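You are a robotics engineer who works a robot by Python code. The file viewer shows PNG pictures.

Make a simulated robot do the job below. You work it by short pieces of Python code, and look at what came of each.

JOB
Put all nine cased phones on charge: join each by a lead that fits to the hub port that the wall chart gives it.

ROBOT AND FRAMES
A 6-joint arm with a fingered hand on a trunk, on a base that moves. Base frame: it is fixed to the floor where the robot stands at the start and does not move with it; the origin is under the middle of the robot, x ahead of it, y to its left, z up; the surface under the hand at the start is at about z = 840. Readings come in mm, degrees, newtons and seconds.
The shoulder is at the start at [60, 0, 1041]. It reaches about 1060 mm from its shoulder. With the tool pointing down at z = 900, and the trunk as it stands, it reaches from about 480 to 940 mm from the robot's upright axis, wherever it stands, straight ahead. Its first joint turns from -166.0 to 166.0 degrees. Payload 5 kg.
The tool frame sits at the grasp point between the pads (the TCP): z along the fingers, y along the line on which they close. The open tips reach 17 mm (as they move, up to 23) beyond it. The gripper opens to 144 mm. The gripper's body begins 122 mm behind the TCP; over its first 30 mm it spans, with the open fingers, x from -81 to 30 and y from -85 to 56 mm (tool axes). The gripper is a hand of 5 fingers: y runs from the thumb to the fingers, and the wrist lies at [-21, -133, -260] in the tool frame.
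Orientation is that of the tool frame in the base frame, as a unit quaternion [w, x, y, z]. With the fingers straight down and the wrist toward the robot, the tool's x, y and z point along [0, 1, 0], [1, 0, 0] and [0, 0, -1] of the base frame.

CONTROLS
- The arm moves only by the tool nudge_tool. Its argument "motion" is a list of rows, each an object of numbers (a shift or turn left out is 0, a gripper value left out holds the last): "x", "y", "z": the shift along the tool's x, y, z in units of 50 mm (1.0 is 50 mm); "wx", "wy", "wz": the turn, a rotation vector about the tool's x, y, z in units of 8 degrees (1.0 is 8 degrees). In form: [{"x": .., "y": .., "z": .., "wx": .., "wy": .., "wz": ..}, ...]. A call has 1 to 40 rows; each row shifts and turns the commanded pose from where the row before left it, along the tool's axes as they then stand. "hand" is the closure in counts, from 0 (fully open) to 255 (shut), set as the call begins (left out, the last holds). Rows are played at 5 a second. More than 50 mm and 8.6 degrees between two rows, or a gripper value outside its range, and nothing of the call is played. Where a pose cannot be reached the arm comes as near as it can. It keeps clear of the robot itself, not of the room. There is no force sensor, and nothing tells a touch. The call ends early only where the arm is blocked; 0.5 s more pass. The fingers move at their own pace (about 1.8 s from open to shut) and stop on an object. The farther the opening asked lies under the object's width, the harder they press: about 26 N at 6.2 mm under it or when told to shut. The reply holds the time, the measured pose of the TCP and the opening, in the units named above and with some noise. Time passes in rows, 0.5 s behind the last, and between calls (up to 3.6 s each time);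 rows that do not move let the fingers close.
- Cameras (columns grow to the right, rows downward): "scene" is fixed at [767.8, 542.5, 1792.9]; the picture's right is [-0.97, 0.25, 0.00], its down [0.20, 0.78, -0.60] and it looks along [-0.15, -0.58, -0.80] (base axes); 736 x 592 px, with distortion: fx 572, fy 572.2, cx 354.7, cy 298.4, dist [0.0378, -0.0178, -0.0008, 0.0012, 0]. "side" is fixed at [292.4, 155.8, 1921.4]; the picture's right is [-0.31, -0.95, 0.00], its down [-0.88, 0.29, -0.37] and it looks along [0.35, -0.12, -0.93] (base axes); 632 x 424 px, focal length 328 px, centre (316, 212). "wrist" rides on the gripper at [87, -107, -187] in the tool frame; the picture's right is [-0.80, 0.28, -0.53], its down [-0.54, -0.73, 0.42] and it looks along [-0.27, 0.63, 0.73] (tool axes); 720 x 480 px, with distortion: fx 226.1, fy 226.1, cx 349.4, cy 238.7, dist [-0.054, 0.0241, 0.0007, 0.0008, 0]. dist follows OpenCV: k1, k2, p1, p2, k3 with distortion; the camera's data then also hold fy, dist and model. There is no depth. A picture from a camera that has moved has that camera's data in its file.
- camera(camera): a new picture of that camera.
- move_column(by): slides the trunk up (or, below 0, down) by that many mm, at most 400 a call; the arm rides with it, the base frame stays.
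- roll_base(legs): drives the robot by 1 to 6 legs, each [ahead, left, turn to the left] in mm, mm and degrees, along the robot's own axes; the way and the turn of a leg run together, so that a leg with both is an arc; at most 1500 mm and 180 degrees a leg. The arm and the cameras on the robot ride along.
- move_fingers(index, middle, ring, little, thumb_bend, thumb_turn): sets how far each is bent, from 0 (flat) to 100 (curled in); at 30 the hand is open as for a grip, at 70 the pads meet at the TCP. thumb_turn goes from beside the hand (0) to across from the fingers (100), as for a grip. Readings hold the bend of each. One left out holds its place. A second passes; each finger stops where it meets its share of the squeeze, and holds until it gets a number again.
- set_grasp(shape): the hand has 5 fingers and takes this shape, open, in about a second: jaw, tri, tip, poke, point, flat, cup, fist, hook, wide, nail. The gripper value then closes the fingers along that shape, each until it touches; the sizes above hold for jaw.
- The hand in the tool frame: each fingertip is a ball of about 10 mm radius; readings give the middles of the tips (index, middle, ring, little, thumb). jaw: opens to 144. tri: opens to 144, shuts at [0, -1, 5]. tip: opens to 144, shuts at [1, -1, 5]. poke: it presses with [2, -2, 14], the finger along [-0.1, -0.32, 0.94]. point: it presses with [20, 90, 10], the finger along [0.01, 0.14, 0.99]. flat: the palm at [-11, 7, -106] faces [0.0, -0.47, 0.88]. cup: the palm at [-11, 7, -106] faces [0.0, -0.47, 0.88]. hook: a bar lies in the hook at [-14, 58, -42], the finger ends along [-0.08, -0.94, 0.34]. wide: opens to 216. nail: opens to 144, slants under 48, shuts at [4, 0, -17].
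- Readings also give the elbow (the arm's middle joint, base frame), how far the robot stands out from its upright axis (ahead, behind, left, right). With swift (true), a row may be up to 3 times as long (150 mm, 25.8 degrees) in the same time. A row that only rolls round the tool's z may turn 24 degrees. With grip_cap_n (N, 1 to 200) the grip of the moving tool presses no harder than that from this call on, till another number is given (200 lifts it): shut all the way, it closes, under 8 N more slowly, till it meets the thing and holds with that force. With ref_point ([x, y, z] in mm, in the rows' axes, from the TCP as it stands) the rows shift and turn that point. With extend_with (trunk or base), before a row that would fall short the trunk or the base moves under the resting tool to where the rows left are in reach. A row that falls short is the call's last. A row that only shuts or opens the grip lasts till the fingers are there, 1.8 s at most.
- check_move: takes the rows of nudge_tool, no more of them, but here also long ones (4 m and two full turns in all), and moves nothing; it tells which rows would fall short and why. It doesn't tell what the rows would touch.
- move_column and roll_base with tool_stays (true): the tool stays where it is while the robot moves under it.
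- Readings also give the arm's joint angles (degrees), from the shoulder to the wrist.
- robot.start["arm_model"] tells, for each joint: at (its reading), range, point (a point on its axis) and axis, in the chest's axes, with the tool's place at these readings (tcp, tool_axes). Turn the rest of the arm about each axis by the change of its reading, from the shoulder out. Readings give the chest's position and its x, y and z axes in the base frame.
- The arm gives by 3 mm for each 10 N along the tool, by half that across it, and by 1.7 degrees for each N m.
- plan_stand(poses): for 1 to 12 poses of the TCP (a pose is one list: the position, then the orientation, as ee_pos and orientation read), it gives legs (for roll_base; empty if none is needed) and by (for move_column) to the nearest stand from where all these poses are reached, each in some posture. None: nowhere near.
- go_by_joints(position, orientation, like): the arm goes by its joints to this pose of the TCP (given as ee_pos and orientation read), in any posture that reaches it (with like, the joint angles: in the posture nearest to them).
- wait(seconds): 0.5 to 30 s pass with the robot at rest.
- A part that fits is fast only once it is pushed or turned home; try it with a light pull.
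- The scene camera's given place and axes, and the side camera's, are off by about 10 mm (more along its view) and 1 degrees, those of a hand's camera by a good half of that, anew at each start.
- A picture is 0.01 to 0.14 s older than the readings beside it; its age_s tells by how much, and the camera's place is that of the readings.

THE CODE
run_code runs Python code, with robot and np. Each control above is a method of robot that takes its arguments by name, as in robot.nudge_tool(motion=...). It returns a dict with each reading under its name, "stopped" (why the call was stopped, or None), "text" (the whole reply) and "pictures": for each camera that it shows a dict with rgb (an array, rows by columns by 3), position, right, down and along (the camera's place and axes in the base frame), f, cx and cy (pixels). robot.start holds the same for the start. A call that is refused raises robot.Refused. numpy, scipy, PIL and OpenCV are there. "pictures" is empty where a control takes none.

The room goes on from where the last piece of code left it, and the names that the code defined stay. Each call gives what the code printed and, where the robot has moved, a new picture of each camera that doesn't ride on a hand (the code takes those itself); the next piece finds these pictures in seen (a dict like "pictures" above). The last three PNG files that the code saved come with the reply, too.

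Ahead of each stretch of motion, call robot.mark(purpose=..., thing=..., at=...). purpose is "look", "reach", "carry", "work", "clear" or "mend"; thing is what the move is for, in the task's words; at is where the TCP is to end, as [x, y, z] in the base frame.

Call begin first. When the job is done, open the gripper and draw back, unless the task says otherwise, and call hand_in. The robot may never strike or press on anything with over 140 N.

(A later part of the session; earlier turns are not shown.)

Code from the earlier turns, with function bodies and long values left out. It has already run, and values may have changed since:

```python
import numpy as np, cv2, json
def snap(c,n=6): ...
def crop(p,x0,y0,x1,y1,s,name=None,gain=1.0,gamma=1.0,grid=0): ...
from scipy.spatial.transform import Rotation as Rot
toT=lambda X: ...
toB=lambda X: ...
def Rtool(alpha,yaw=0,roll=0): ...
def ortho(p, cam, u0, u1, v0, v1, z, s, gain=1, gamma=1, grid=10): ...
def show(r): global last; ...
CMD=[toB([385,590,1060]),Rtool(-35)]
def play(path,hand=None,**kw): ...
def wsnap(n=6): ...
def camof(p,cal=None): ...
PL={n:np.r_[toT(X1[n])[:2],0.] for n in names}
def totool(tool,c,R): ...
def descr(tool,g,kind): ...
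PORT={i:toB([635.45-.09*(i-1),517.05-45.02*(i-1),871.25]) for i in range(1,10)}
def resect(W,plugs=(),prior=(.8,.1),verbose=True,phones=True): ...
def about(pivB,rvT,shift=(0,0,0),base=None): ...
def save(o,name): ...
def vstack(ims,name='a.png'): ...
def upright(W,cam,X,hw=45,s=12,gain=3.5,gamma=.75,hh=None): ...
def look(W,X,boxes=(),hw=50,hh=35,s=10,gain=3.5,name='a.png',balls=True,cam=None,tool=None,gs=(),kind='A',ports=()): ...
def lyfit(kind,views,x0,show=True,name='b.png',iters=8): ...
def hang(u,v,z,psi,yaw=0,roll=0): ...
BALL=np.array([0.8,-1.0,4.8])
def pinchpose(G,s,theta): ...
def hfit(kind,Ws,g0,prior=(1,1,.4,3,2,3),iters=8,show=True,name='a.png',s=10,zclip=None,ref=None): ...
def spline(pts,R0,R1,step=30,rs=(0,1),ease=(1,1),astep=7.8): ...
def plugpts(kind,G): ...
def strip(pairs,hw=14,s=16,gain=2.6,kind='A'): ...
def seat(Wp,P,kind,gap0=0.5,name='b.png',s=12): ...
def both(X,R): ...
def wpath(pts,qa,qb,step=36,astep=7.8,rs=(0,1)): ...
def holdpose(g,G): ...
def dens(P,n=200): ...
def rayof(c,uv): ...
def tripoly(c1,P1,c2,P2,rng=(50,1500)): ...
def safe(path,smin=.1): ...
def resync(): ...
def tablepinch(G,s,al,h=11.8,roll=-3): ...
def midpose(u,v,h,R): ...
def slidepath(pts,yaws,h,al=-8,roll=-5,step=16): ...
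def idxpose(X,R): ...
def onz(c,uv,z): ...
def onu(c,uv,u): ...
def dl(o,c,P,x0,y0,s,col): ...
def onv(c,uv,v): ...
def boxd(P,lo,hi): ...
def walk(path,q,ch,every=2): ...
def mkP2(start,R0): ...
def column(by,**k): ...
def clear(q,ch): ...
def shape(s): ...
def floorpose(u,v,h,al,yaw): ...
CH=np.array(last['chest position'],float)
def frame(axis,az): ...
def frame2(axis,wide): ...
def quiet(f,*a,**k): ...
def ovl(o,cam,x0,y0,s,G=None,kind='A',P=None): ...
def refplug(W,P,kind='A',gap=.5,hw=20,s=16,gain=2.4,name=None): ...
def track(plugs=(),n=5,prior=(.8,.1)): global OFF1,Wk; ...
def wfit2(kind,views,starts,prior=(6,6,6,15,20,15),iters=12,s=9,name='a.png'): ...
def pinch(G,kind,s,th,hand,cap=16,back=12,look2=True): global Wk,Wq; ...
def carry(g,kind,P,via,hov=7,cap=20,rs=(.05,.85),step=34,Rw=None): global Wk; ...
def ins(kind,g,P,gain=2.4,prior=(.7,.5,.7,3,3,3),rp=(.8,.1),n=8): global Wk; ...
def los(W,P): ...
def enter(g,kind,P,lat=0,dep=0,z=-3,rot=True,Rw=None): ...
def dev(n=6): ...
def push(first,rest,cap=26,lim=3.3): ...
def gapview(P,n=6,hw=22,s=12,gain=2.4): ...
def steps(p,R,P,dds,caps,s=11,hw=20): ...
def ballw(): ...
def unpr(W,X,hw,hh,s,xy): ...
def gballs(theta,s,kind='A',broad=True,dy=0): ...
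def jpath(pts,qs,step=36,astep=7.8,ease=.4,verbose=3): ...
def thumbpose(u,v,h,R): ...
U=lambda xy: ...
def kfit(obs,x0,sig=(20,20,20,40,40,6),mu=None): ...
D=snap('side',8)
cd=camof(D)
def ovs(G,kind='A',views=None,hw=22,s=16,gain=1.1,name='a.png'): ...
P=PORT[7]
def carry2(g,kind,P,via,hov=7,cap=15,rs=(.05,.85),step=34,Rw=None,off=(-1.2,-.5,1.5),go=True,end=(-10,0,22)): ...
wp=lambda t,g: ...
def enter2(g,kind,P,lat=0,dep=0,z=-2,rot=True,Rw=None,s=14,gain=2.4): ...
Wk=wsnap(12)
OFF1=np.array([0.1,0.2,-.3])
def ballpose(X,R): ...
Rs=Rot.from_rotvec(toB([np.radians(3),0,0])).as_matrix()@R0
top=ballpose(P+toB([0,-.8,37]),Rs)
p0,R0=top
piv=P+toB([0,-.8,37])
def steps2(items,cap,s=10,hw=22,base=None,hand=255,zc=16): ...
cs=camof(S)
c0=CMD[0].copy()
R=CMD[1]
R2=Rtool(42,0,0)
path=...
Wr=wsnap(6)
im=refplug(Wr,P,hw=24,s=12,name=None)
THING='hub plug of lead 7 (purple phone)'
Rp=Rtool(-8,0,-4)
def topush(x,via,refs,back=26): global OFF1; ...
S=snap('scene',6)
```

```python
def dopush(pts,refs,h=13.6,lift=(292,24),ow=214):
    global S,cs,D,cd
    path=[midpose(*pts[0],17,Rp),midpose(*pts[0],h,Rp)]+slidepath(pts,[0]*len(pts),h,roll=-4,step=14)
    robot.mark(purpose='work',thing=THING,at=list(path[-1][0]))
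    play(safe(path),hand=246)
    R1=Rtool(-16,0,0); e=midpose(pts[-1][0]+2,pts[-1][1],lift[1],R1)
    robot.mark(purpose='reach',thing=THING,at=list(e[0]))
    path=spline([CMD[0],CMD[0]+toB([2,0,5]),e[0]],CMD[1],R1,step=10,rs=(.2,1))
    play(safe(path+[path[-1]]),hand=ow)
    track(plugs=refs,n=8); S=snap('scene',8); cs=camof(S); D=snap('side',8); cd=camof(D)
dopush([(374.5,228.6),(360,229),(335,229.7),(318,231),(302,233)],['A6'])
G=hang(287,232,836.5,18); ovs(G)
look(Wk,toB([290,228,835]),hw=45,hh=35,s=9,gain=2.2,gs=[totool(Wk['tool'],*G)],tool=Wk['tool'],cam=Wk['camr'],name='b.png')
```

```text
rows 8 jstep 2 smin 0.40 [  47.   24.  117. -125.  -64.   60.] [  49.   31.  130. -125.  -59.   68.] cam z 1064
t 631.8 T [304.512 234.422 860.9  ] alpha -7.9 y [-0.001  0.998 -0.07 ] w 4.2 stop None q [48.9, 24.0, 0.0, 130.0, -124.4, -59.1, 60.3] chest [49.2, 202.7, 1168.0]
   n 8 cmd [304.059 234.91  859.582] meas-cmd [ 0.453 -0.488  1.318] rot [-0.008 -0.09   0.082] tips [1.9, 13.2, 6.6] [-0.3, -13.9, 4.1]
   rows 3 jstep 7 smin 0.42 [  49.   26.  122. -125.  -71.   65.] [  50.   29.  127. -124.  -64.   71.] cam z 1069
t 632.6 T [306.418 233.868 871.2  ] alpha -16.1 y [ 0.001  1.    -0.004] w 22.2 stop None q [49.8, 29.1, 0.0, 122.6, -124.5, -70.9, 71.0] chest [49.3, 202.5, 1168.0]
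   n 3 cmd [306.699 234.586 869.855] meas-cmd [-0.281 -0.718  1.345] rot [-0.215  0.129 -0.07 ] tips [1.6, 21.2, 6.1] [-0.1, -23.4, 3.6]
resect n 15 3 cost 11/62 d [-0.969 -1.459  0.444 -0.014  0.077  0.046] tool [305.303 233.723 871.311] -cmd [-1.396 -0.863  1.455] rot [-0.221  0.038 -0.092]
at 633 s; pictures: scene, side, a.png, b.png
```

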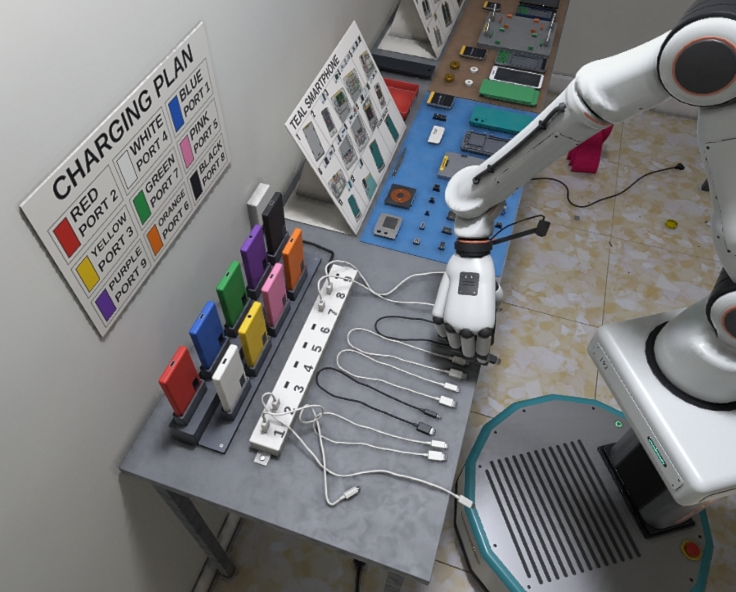

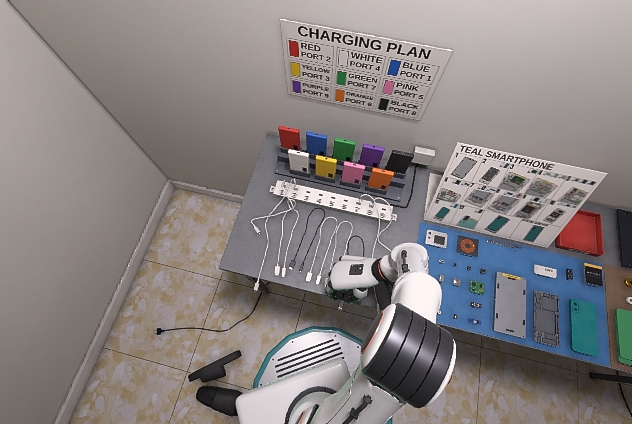

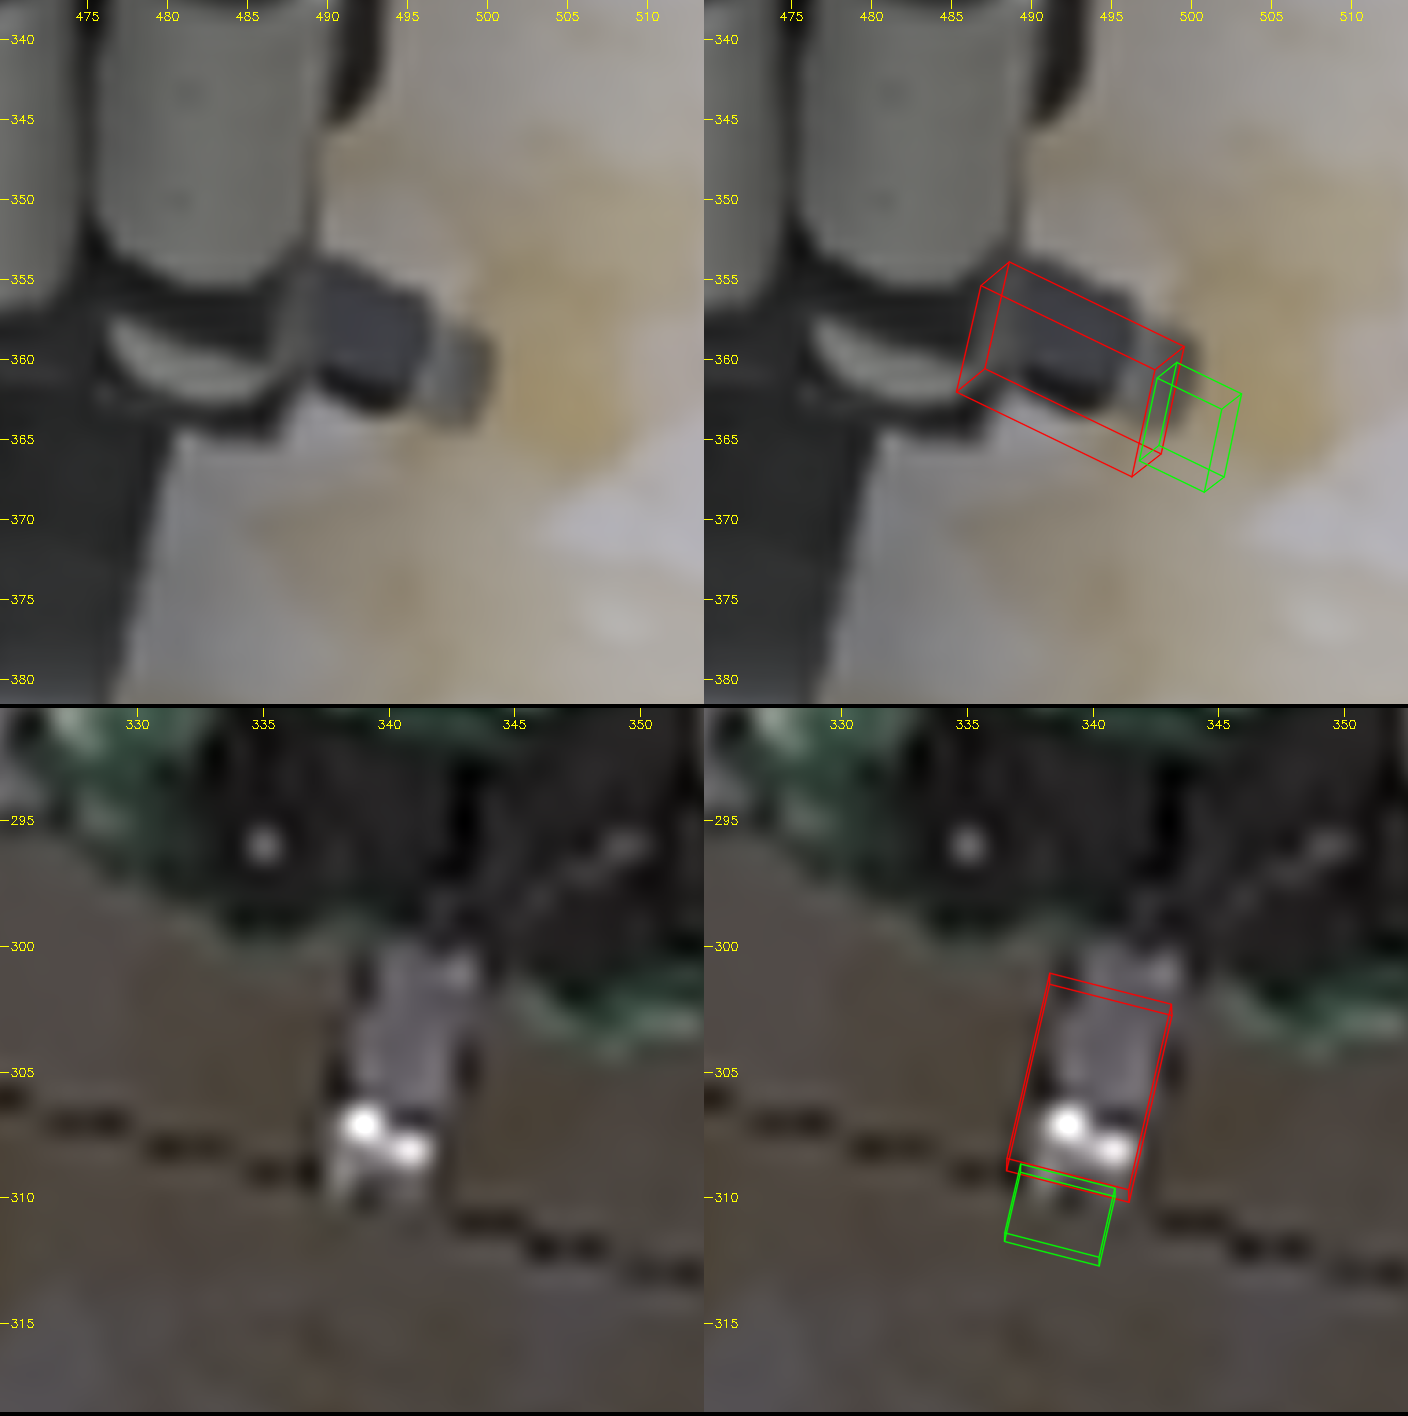

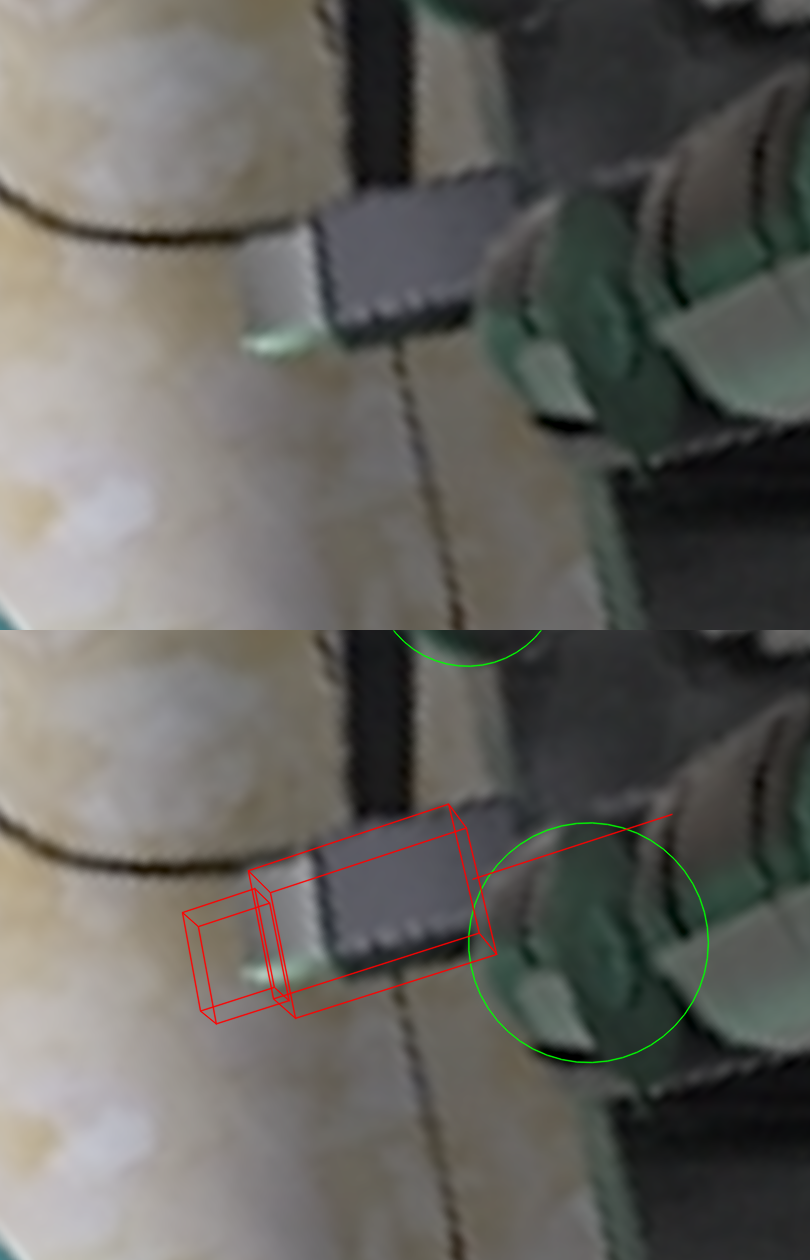

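```python
X=toB([290,228,835]); c=Wk['camr']
U=lambda xy:np.ravel(unpr(Wk,X,45,35,9,xy))
x=kfit([(c,U((314,212)),(-11.7,7.6,3.3)),(c,U((338,322)),(-11.7,-7.6,3.3)),(c,U((514,167)),(11.7,7.6,3.3)),(c,U((345,347)),(-11.7,-7.6,-3.2)),(c,U((240,240)),(-20.9,6.1,2.3)),(c,U((250,354)),(-20.9,-6.1,-1.5)),
 (cs,(500.6,359.0),(-20.9,-6.1,2.3)),(cs,(498.5,364.6),(-20.9,6.1,-2.3)),(cs,(496.8,356.1),(-11.7,-7.6,3.3))],[294,229,840,10,0,0])
G=hang(*x); ovs(G)
look(Wk,X,hw=45,hh=35,s=9,gain=2.2,gs=[totool(Wk['tool'],*G)],tool=Wk['tool'],cam=Wk['camr'],name='b.png')
print('rear',toT(G[0]+G[1][:,0]*12))
```

```text
kfit [293.8 231.6 840.5   4.4  -0.5  -7.1] res [ 0.2 -0.4 -0.3  0.   0.7  0.2 -0.5  0.5 -0.5 -0.2  0.7  0.1  0.3 -0.3  0.4  0.5 -0.2  0.2]
rear [305.79  231.507 841.41 ]
at 633 s; pictures: a.png, b.png
```

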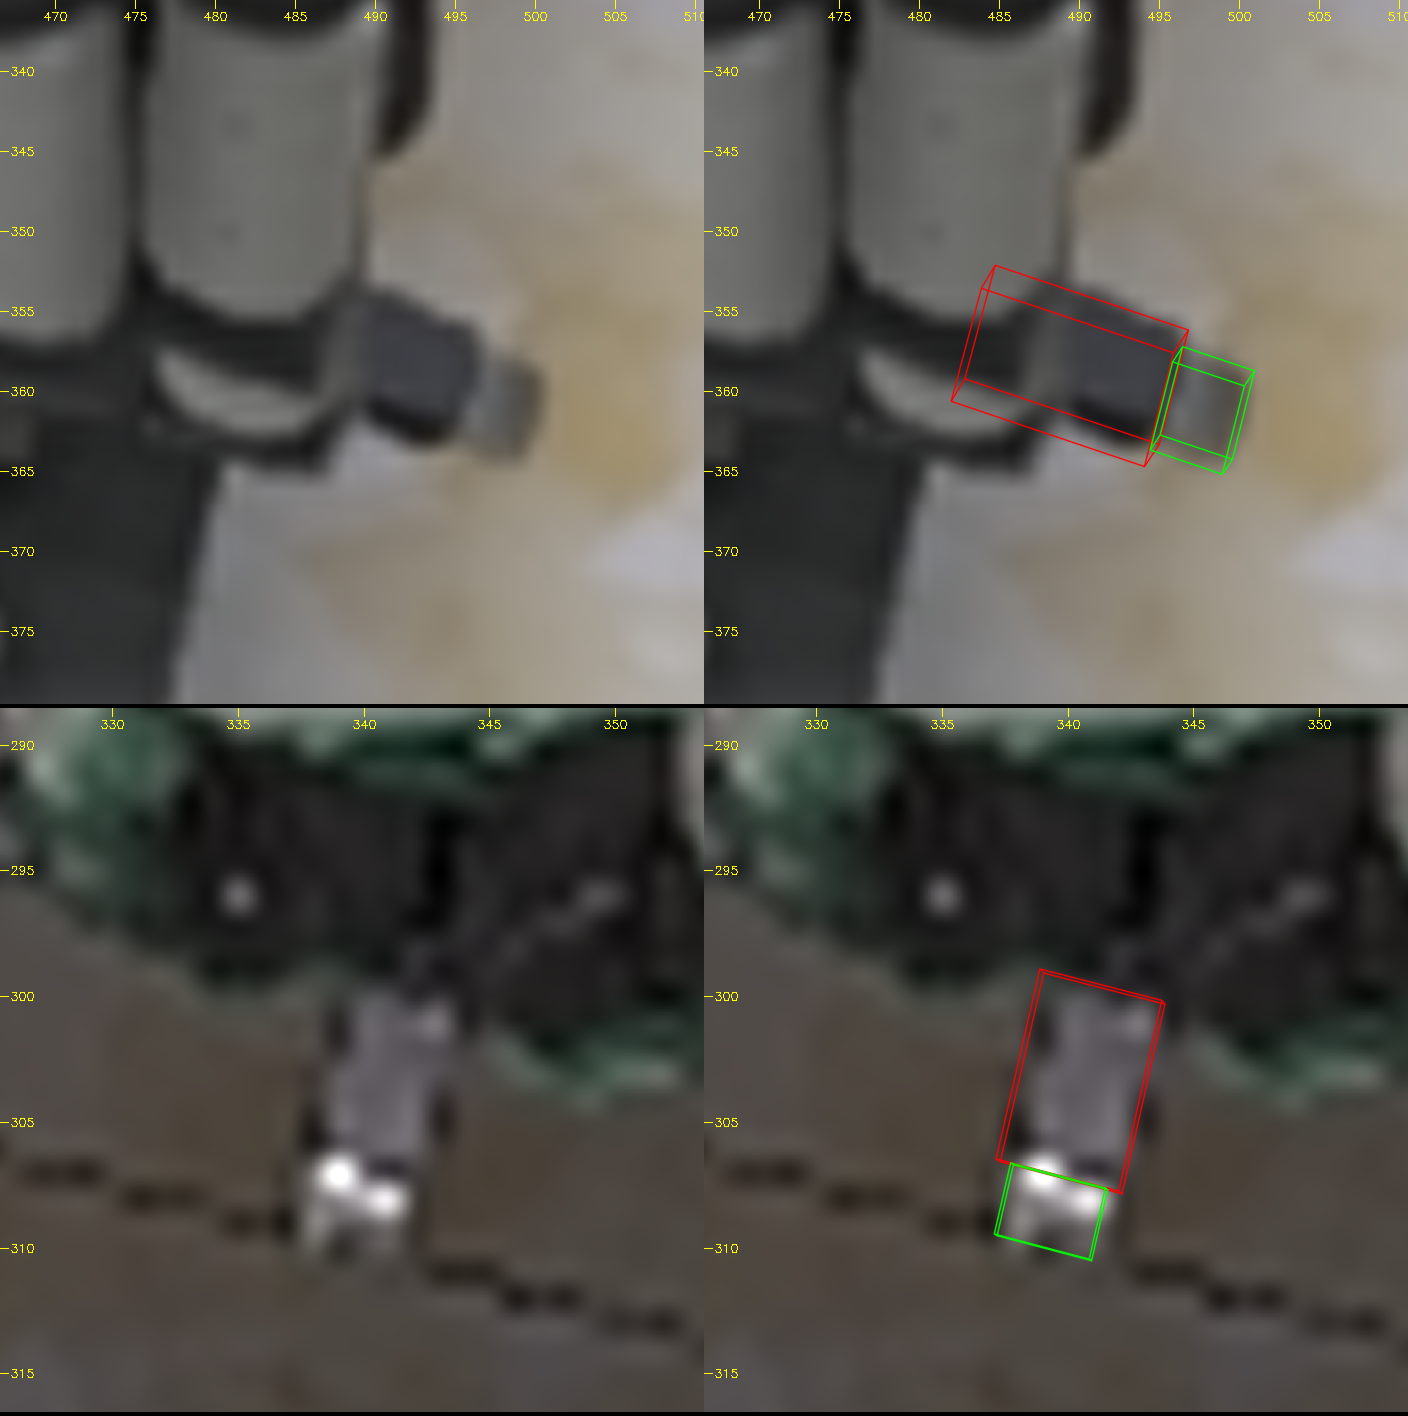

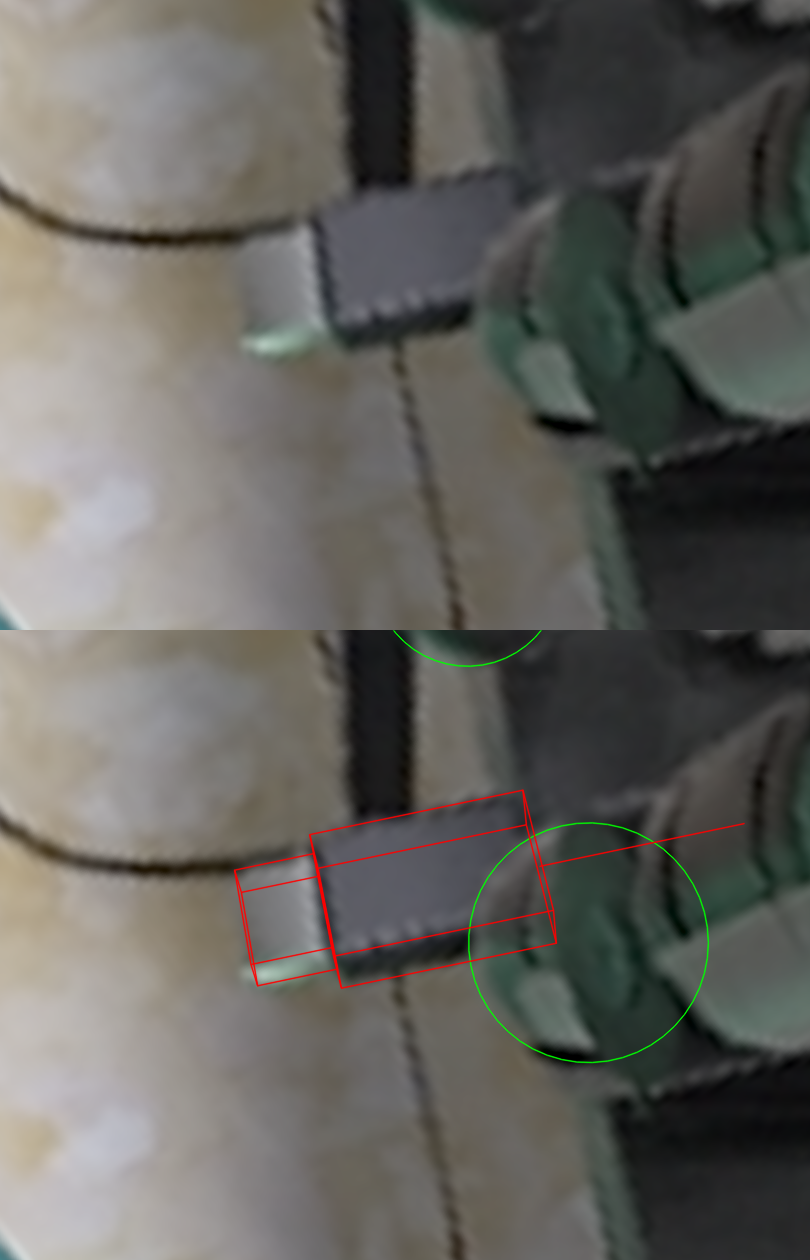

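```python
W1=Wk
G=hang(293.8,231.5,841.1,7,0,-2)
def topinch(G,s,th,refs,hand=213,kind='A'):
    global S,D
    p,R=pinchpose(G,s,th); print(toT(p),toT(R.T).round(2))
    path=spline([CMD[0],p-R[:,2]*9,p],CMD[1],R,step=9,rs=(0,.7))
    walk(path,last['joint angles'],CH,0)
    robot.mark(purpose='reach',thing=THING,at=list(p))
    play(safe(path+[path[-1]]),hand=hand)
    track(plugs=refs,n=8); S=snap('scene',8); D=snap('side',8)
    print('ball mid in plug',(G[1].T@(Wk['tool'][0]+Wk['tool'][1]@BALL-G[0])).round(1))
    look(Wk,G[0],hw=35,hh=30,s=10,gain=2.4,gs=[totool(Wk['tool'],*G)],tool=Wk['tool'],cam=Wk['camr'],name='b.png',kind=kind)
    ovs(G,kind)
topinch(G,13.3,57,['A6'])
```

```text
[299.314 233.488 843.73 ] [[-0.9   0.02  0.44]
 [ 0.    1.   -0.03]
 [-0.44 -0.03 -0.9 ]]
  min {'slab': -3, 'leg': 311, 'slip': 839, 'hub': 174, 'ph': 214, 'wall': 358, 'ph2': 262, 'cords': 173, 'base': 531, 'floor': 853}
   rows 5 jstep 6 smin 0.43 [  48.   32.  115. -128.  -76.   74.] [  49.   38.  120. -125.  -72.   82.] cam z 1054
t 633.7 T [298.482 233.619 844.   ] alpha -26.1 y [-0.001  0.999 -0.036] w 22.6 stop None q [47.8, 38.0, 0.0, 115.7, -127.8, -74.9, 81.7] chest [49.4, 202.5, 1168.0]
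   n 5 cmd [299.314 233.488 843.73 ] meas-cmd [-0.832  0.131  0.27 ] rot [-0.057  0.055  0.306] tips [1.6, 21.2, 6.1] [0.7, -23.1, 3.8]
resect n 17 1 cost 11/43 d [-1.86  -0.632  0.26   0.013 -0.002  0.008] tool [297.17  232.644 844.384] -cmd [-2.145 -0.844  0.654] rot [-0.206  0.034  0.194]
ball mid in plug [ 0.5  0.  -0.7]
at 634 s; pictures: scene, side, b.png, a.png
```

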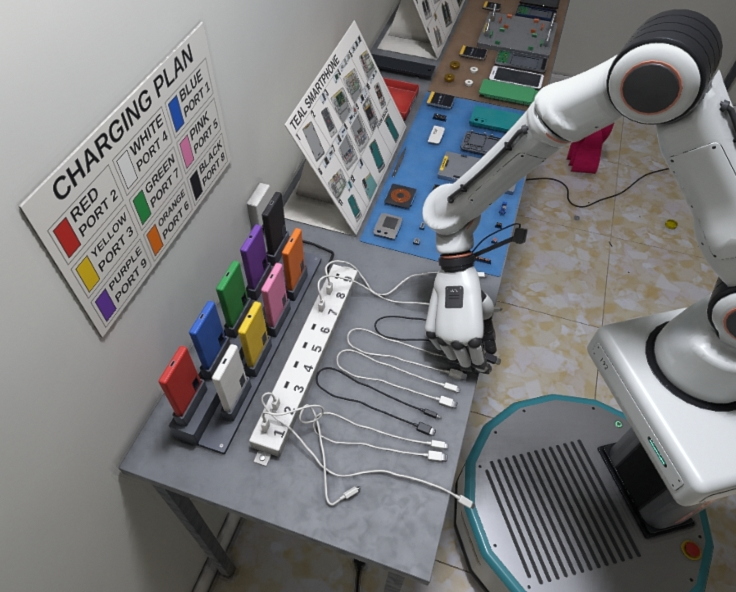

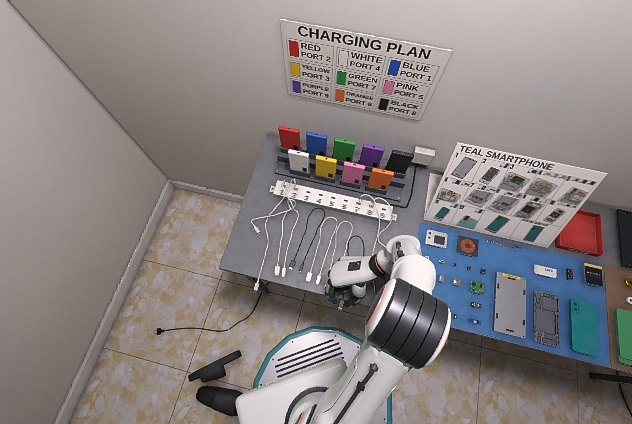

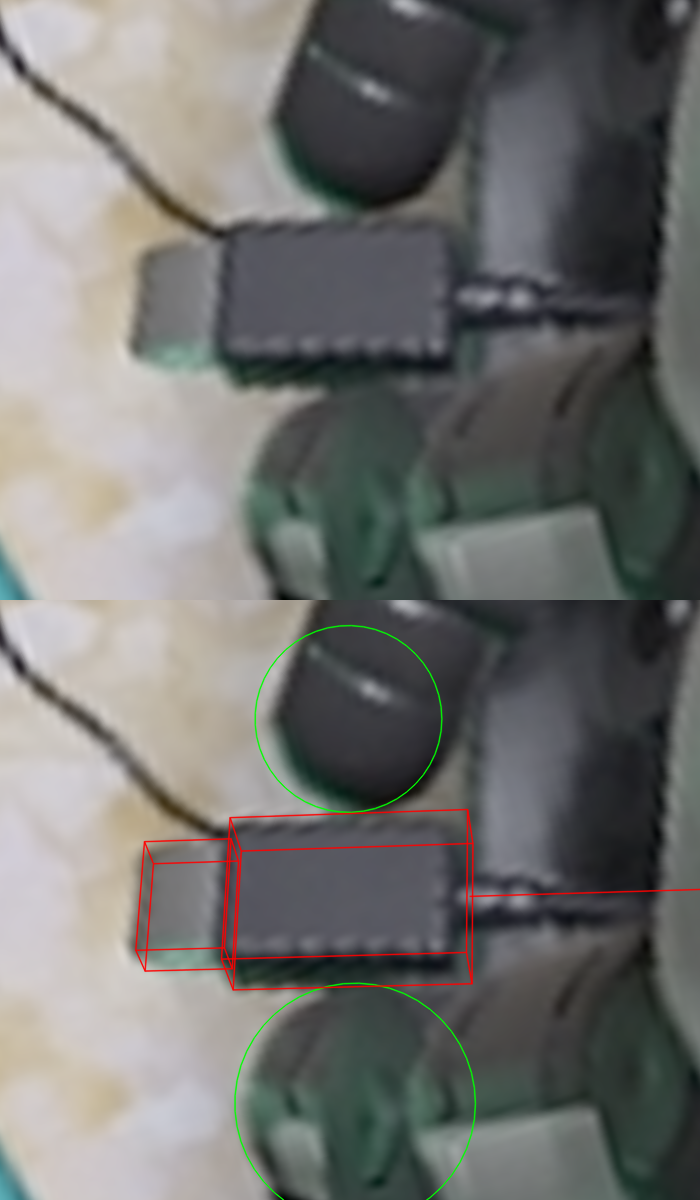

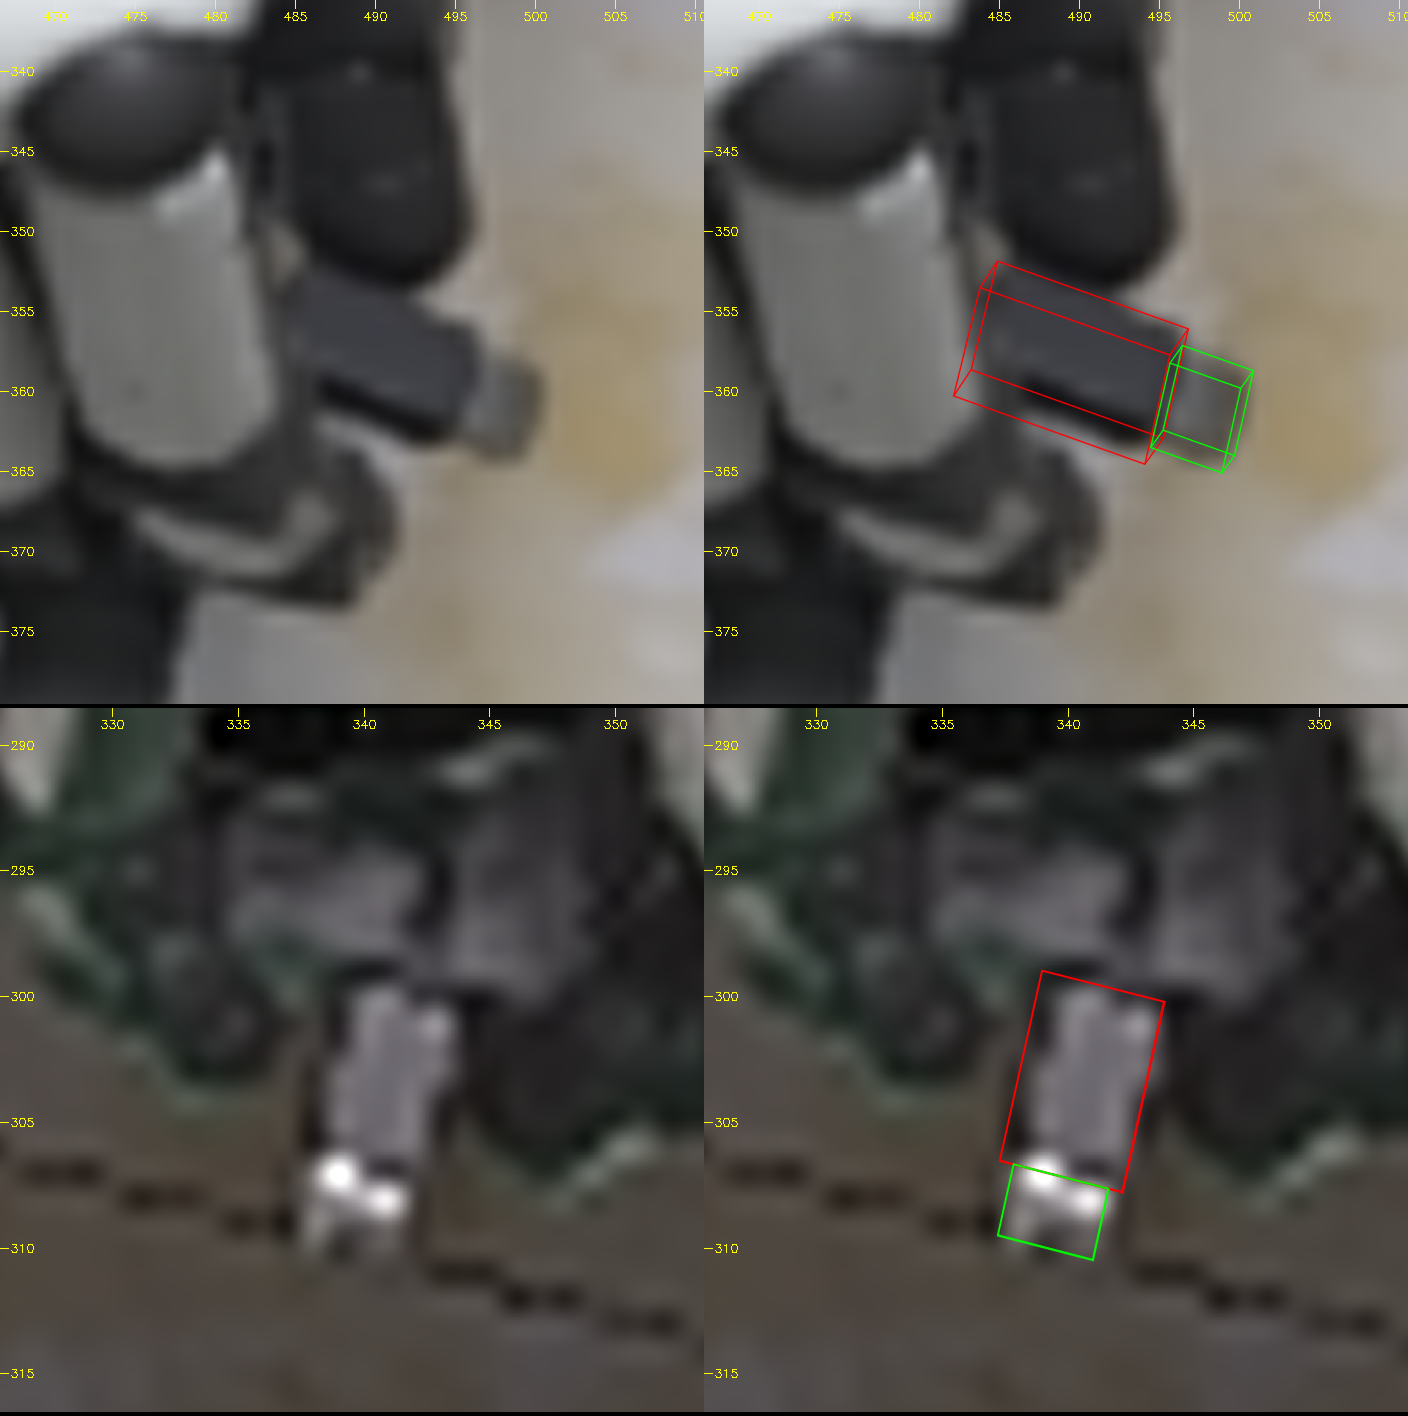

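```python
def doclose(G,sh,refs,kind='A',cap=15):
    p=CMD[0]+toB(sh); R=CMD[1]
    play([(p,R)]*4,hand=255,grip_cap_n=cap)
    track(plugs=refs,n=8)
    g0=totool(Wk['tool'],*G); g0=(g0[0]*[1,0,1]+[0,.8,0],g0[1])
    g=hfit(kind,[Wk],g0,prior=(1.2,1.2,.6,3,2,3),s=12,iters=10)
    print('theta',np.degrees(np.arctan2(-g[1][0,0],-g[1][2,0]))); descr(Wk['tool'],g,kind)
    look(Wk,G[0],hw=35,hh=30,s=10,gain=2.4,gs=[g],tool=Wk['tool'],cam=Wk['camr'],name='b.png',kind=kind)
    return g
gA=doclose(G,[.6,0,.7],['A6'])
P=PORT[9]
path=carry2(gA,'A',P,[(312,228,892),(450,165,960),(585,118,958)],rs=(.12,.8),go=False,end=(-7,-20,20))
```

```text
t 635.1 T [298.225 233.095 844.3  ] alpha -25.9 y [ 0.     0.999 -0.037] w 12.1 stop None q [47.8, 37.8, 0.0, 115.7, -127.7, -74.9, 81.7] chest [49.4, 202.5, 1168.0]
   n 4 cmd [299.914 233.488 844.43 ] meas-cmd [-1.689 -0.392 -0.13 ] rot [-0.158 -0.093  0.219] tips [0.8, 15.0, 6.2] [1.2, -18.5, 3.7]
resect n 17 1 cost 15/46 d [-1.012 -0.424  0.495 -0.054  0.016  0.01 ] tool [298.737 233.435 844.884] -cmd [-1.177 -0.053  0.454] rot [-0.141 -0.051  0.249]
hfit d [ 0.354 -1.037 -0.266 -0.609  0.312  1.543] cost 1.39 tip [19.913 -0.704 16.924] balls [ 1.3 15.2 -1.1] [  1.6 -18.3   0.9]
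theta 57.377383031853896
   centre [294.179 233.046 840.819] tip [273.426 232.488 838.409] axis [99.3  2.7 11.5] wide [-2.1 99.9 -4.8]
   0 [301. 233. 854.] [  48.   37.  116. -128.  -76.   83.] e0.00 s0.43 st2 {'slab': 1}
   2 [306. 231. 880.] [  48.   34.  115. -127.  -80.   86.] e0.00 s0.43 st2 {'slab': 25}
   4 [325. 222. 908.] [  49.   30.  114. -126.  -82.   86.] e0.00 s0.43 st3 {'slab': 52}
   6 [357. 208. 929.] [  51.   25.  115. -125.  -79.   78.] e0.00 s0.43 st4 {'slab': 73}
   8 [396. 190. 945.] [  54.   21.  117. -121.  -74.   65.] e0.00 s0.42 st7 {'slab': 90}
   10 [438. 171. 957.] [  58.   18.  120. -114.  -68.   47.] e0.00 s0.40 st10 {'slab': 102}
   12 [481. 150. 966.] [  62.   19.  121. -101.  -65.   26.] e0.00 s0.38 st11 {'slab': 110}
   14 [524. 131. 970.] [ 65.  23. 121. -87. -67.   6.] e0.00 s0.37 st9 {'slab': 114, 'hub': 110}
   16 [567. 119. 965.] [ 66.  29. 118. -75. -71.  -9.] e0.00 s0.38 st7 {'slab': 109, 'hub': 85, 'ph': 119}
   18 [602. 121. 948.] [ 64.  35. 113. -70. -72. -13.] e0.00 s0.38 st3 {'slab': 92, 'hub': 62, 'ph': 84}
   20 [623. 135. 926.] [ 61.  39. 111. -68. -70. -15.] e0.00 s0.37 st2 {'slab': 70, 'hub': 40, 'ph': 62, 'ph2': 117}
   22 [631. 151. 909.] [ 59.  42. 110. -65. -69. -18.] e0.00 s0.36 st1 {'slab': 53, 'hub': 23, 'ph': 54, 'ph2': 109}
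   23 [632. 157. 903.] [ 59.  42. 110. -64. -68. -19.] e0.00 s0.36 st1 {'slab': 47, 'hub': 17, 'ph': 53, 'ph2': 108}
  min {'slab': 1, 'leg': 314, 'slip': 849, 'hub': 17, 'ph': 53, 'wall': 208, 'ph2': 108, 'cords': 172, 'base': 542, 'floor': 863}
   rows 24 jstep 11 smin 0.36 [  48.   18.  110. -127.  -82.  -19.] [ 66.  42. 122. -64. -65.  88.] cam z 928
at 635 s; pictures: scene, side, a.png, b.png
```

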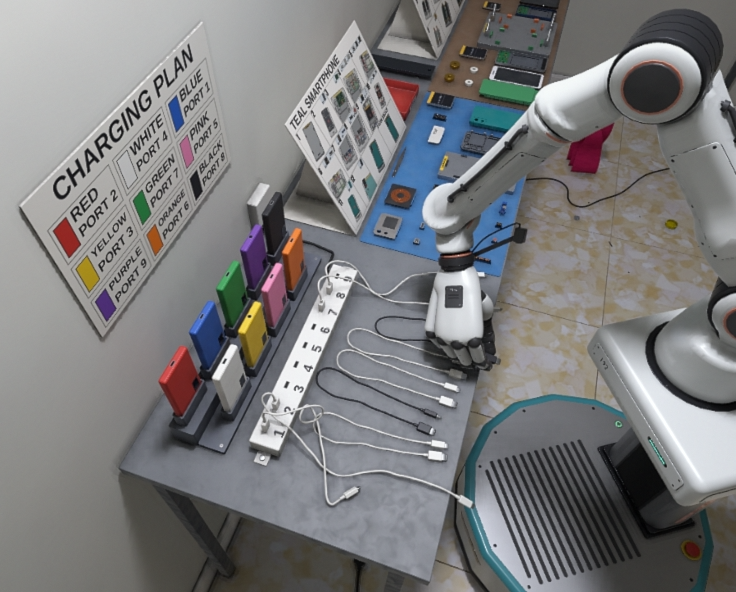

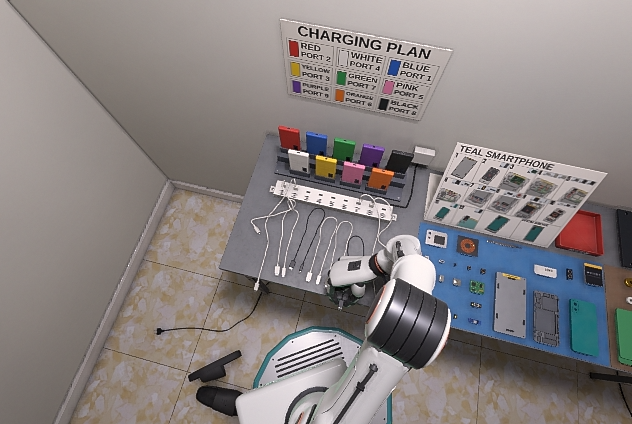

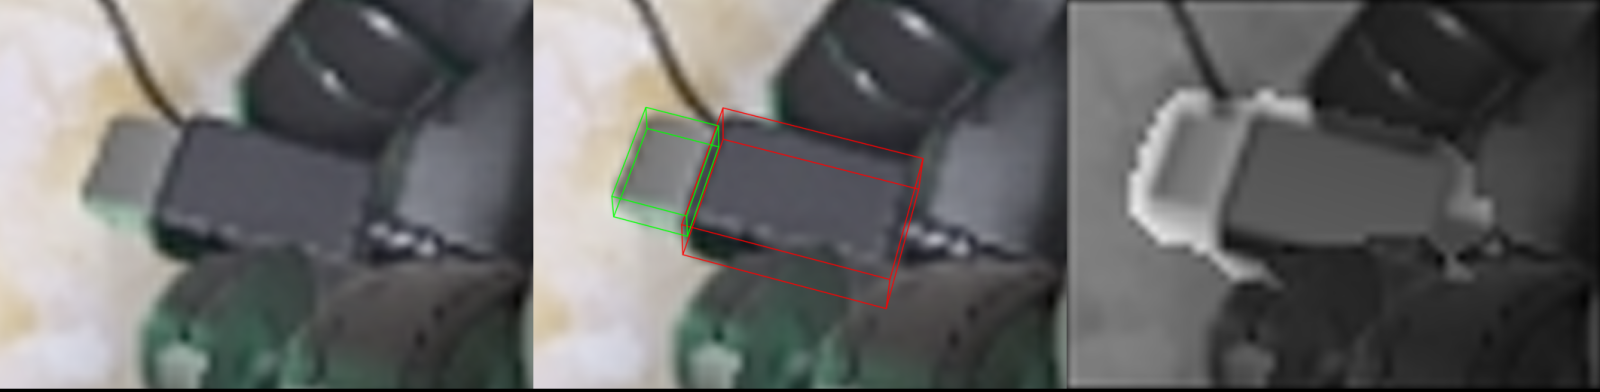

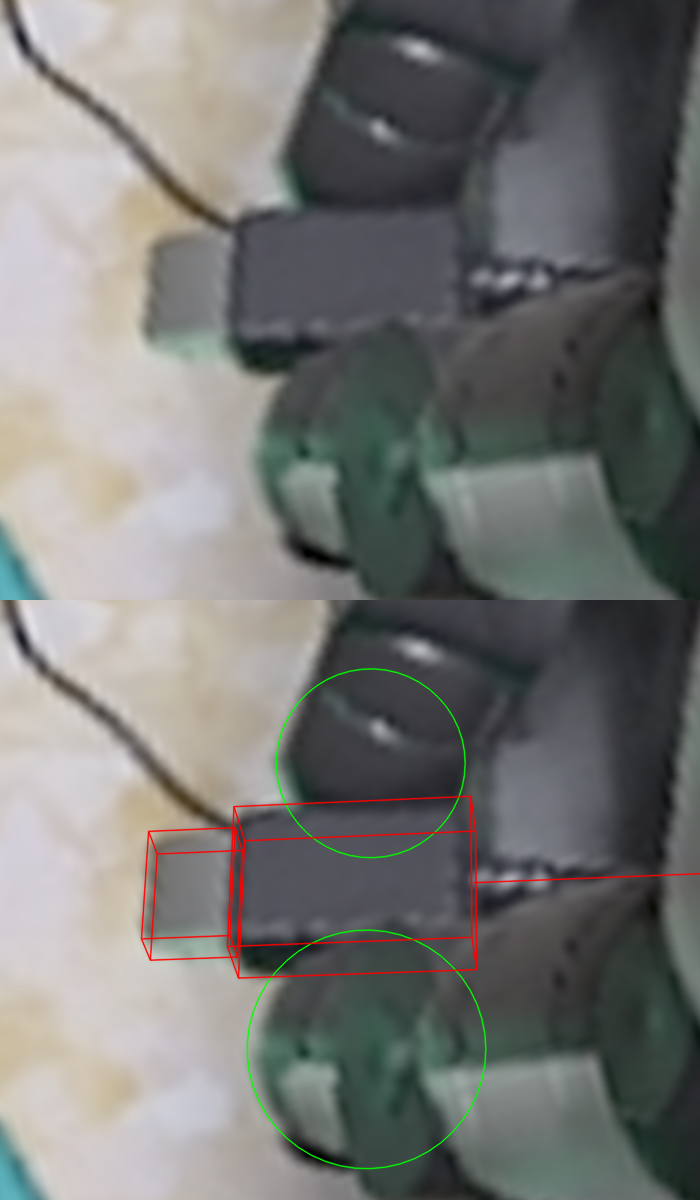

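```python
gB=carry2(gA,'A',P,[(312,228,892),(450,165,955),(585,120,950)],rs=(.12,.8),end=(-7,-20,18),off=(0,-.3,0.3),hov=6)
gB=hfit('A',[Wk],gA,prior=(.7,.5,.4,2,2,1.2),s=12,iters=8,zclip=P[2],show=False); descr(Wk['tool'],gB,'A')
look(Wk,P+[0,0,18],hw=26,hh=28,s=13,gain=2.6,gs=[gB],tool=Wk['tool'],cam=Wk['camr'],ports=[P],name='b.png')
S=snap('scene',6); crop(S,230,170,530,470,4,'c.png',gain=1.1)
```

```text
min {'slab': 1, 'leg': 314, 'slip': 849, 'hub': 17, 'ph': 54, 'wall': 209, 'ph2': 109, 'cords': 172, 'base': 542, 'floor': 863}
   rows 24 jstep 11 smin 0.36 [  48.   18.  110. -127.  -82.  -19.] [ 66.  42. 122. -64. -64.  88.] cam z 928
t 640.4 T [630.109 157.969 902.1  ] alpha 57.2 y [-0.012  1.     0.028] w 10.5 stop None q [58.3, 42.1, 0.0, 110.5, -64.1, -68.7, -18.6] chest [49.4, 202.0, 1168.0]
   n 25 cmd [631.21  157.285 902.855] meas-cmd [-1.101  0.684 -0.755] rot [0.307 0.228 0.184] tips [0.8, 15.0, 6.2] [0.4, -18.1, 3.7]
resect n 7 3 cost 31/61 d [ 0.757 -0.248  0.363 -0.088 -0.111 -0.057] tool [630.257 156.911 903.746] -cmd [-0.953 -0.375  0.891] rot [0.187 0.191 0.025]
hfit d [ 0.029  0.198  0.197  0.034 -0.449  2.516] cost 1.07 tip [19.879 -1.422 16.856] balls [ 1.9 15.  -1.4] [  1.4 -18.2   0.3]
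   centre [633.563 157.031 898.759] tip [633.658 156.182 877.877] axis [-0.5  4.1 99.9] wide [-0.1 99.9 -4.1]
   tip-target [-1.07 -0.71  6.63]
hfit d [ 0.03   0.155  0.127  0.513 -1.268  1.65 ] cost 1.21 tip [19.688 -1.151 17.177] balls [ 1.7 15.  -1.4] [  1.7 -18.1   0.5]
   centre [633.633 156.988 898.759] tip [634.029 156.457 877.87 ] axis [-1.9  2.5 99.9] wide [ -0.9 100.   -2.6]
at 641 s; pictures: scene, side, a.png, b.png, c.png
```

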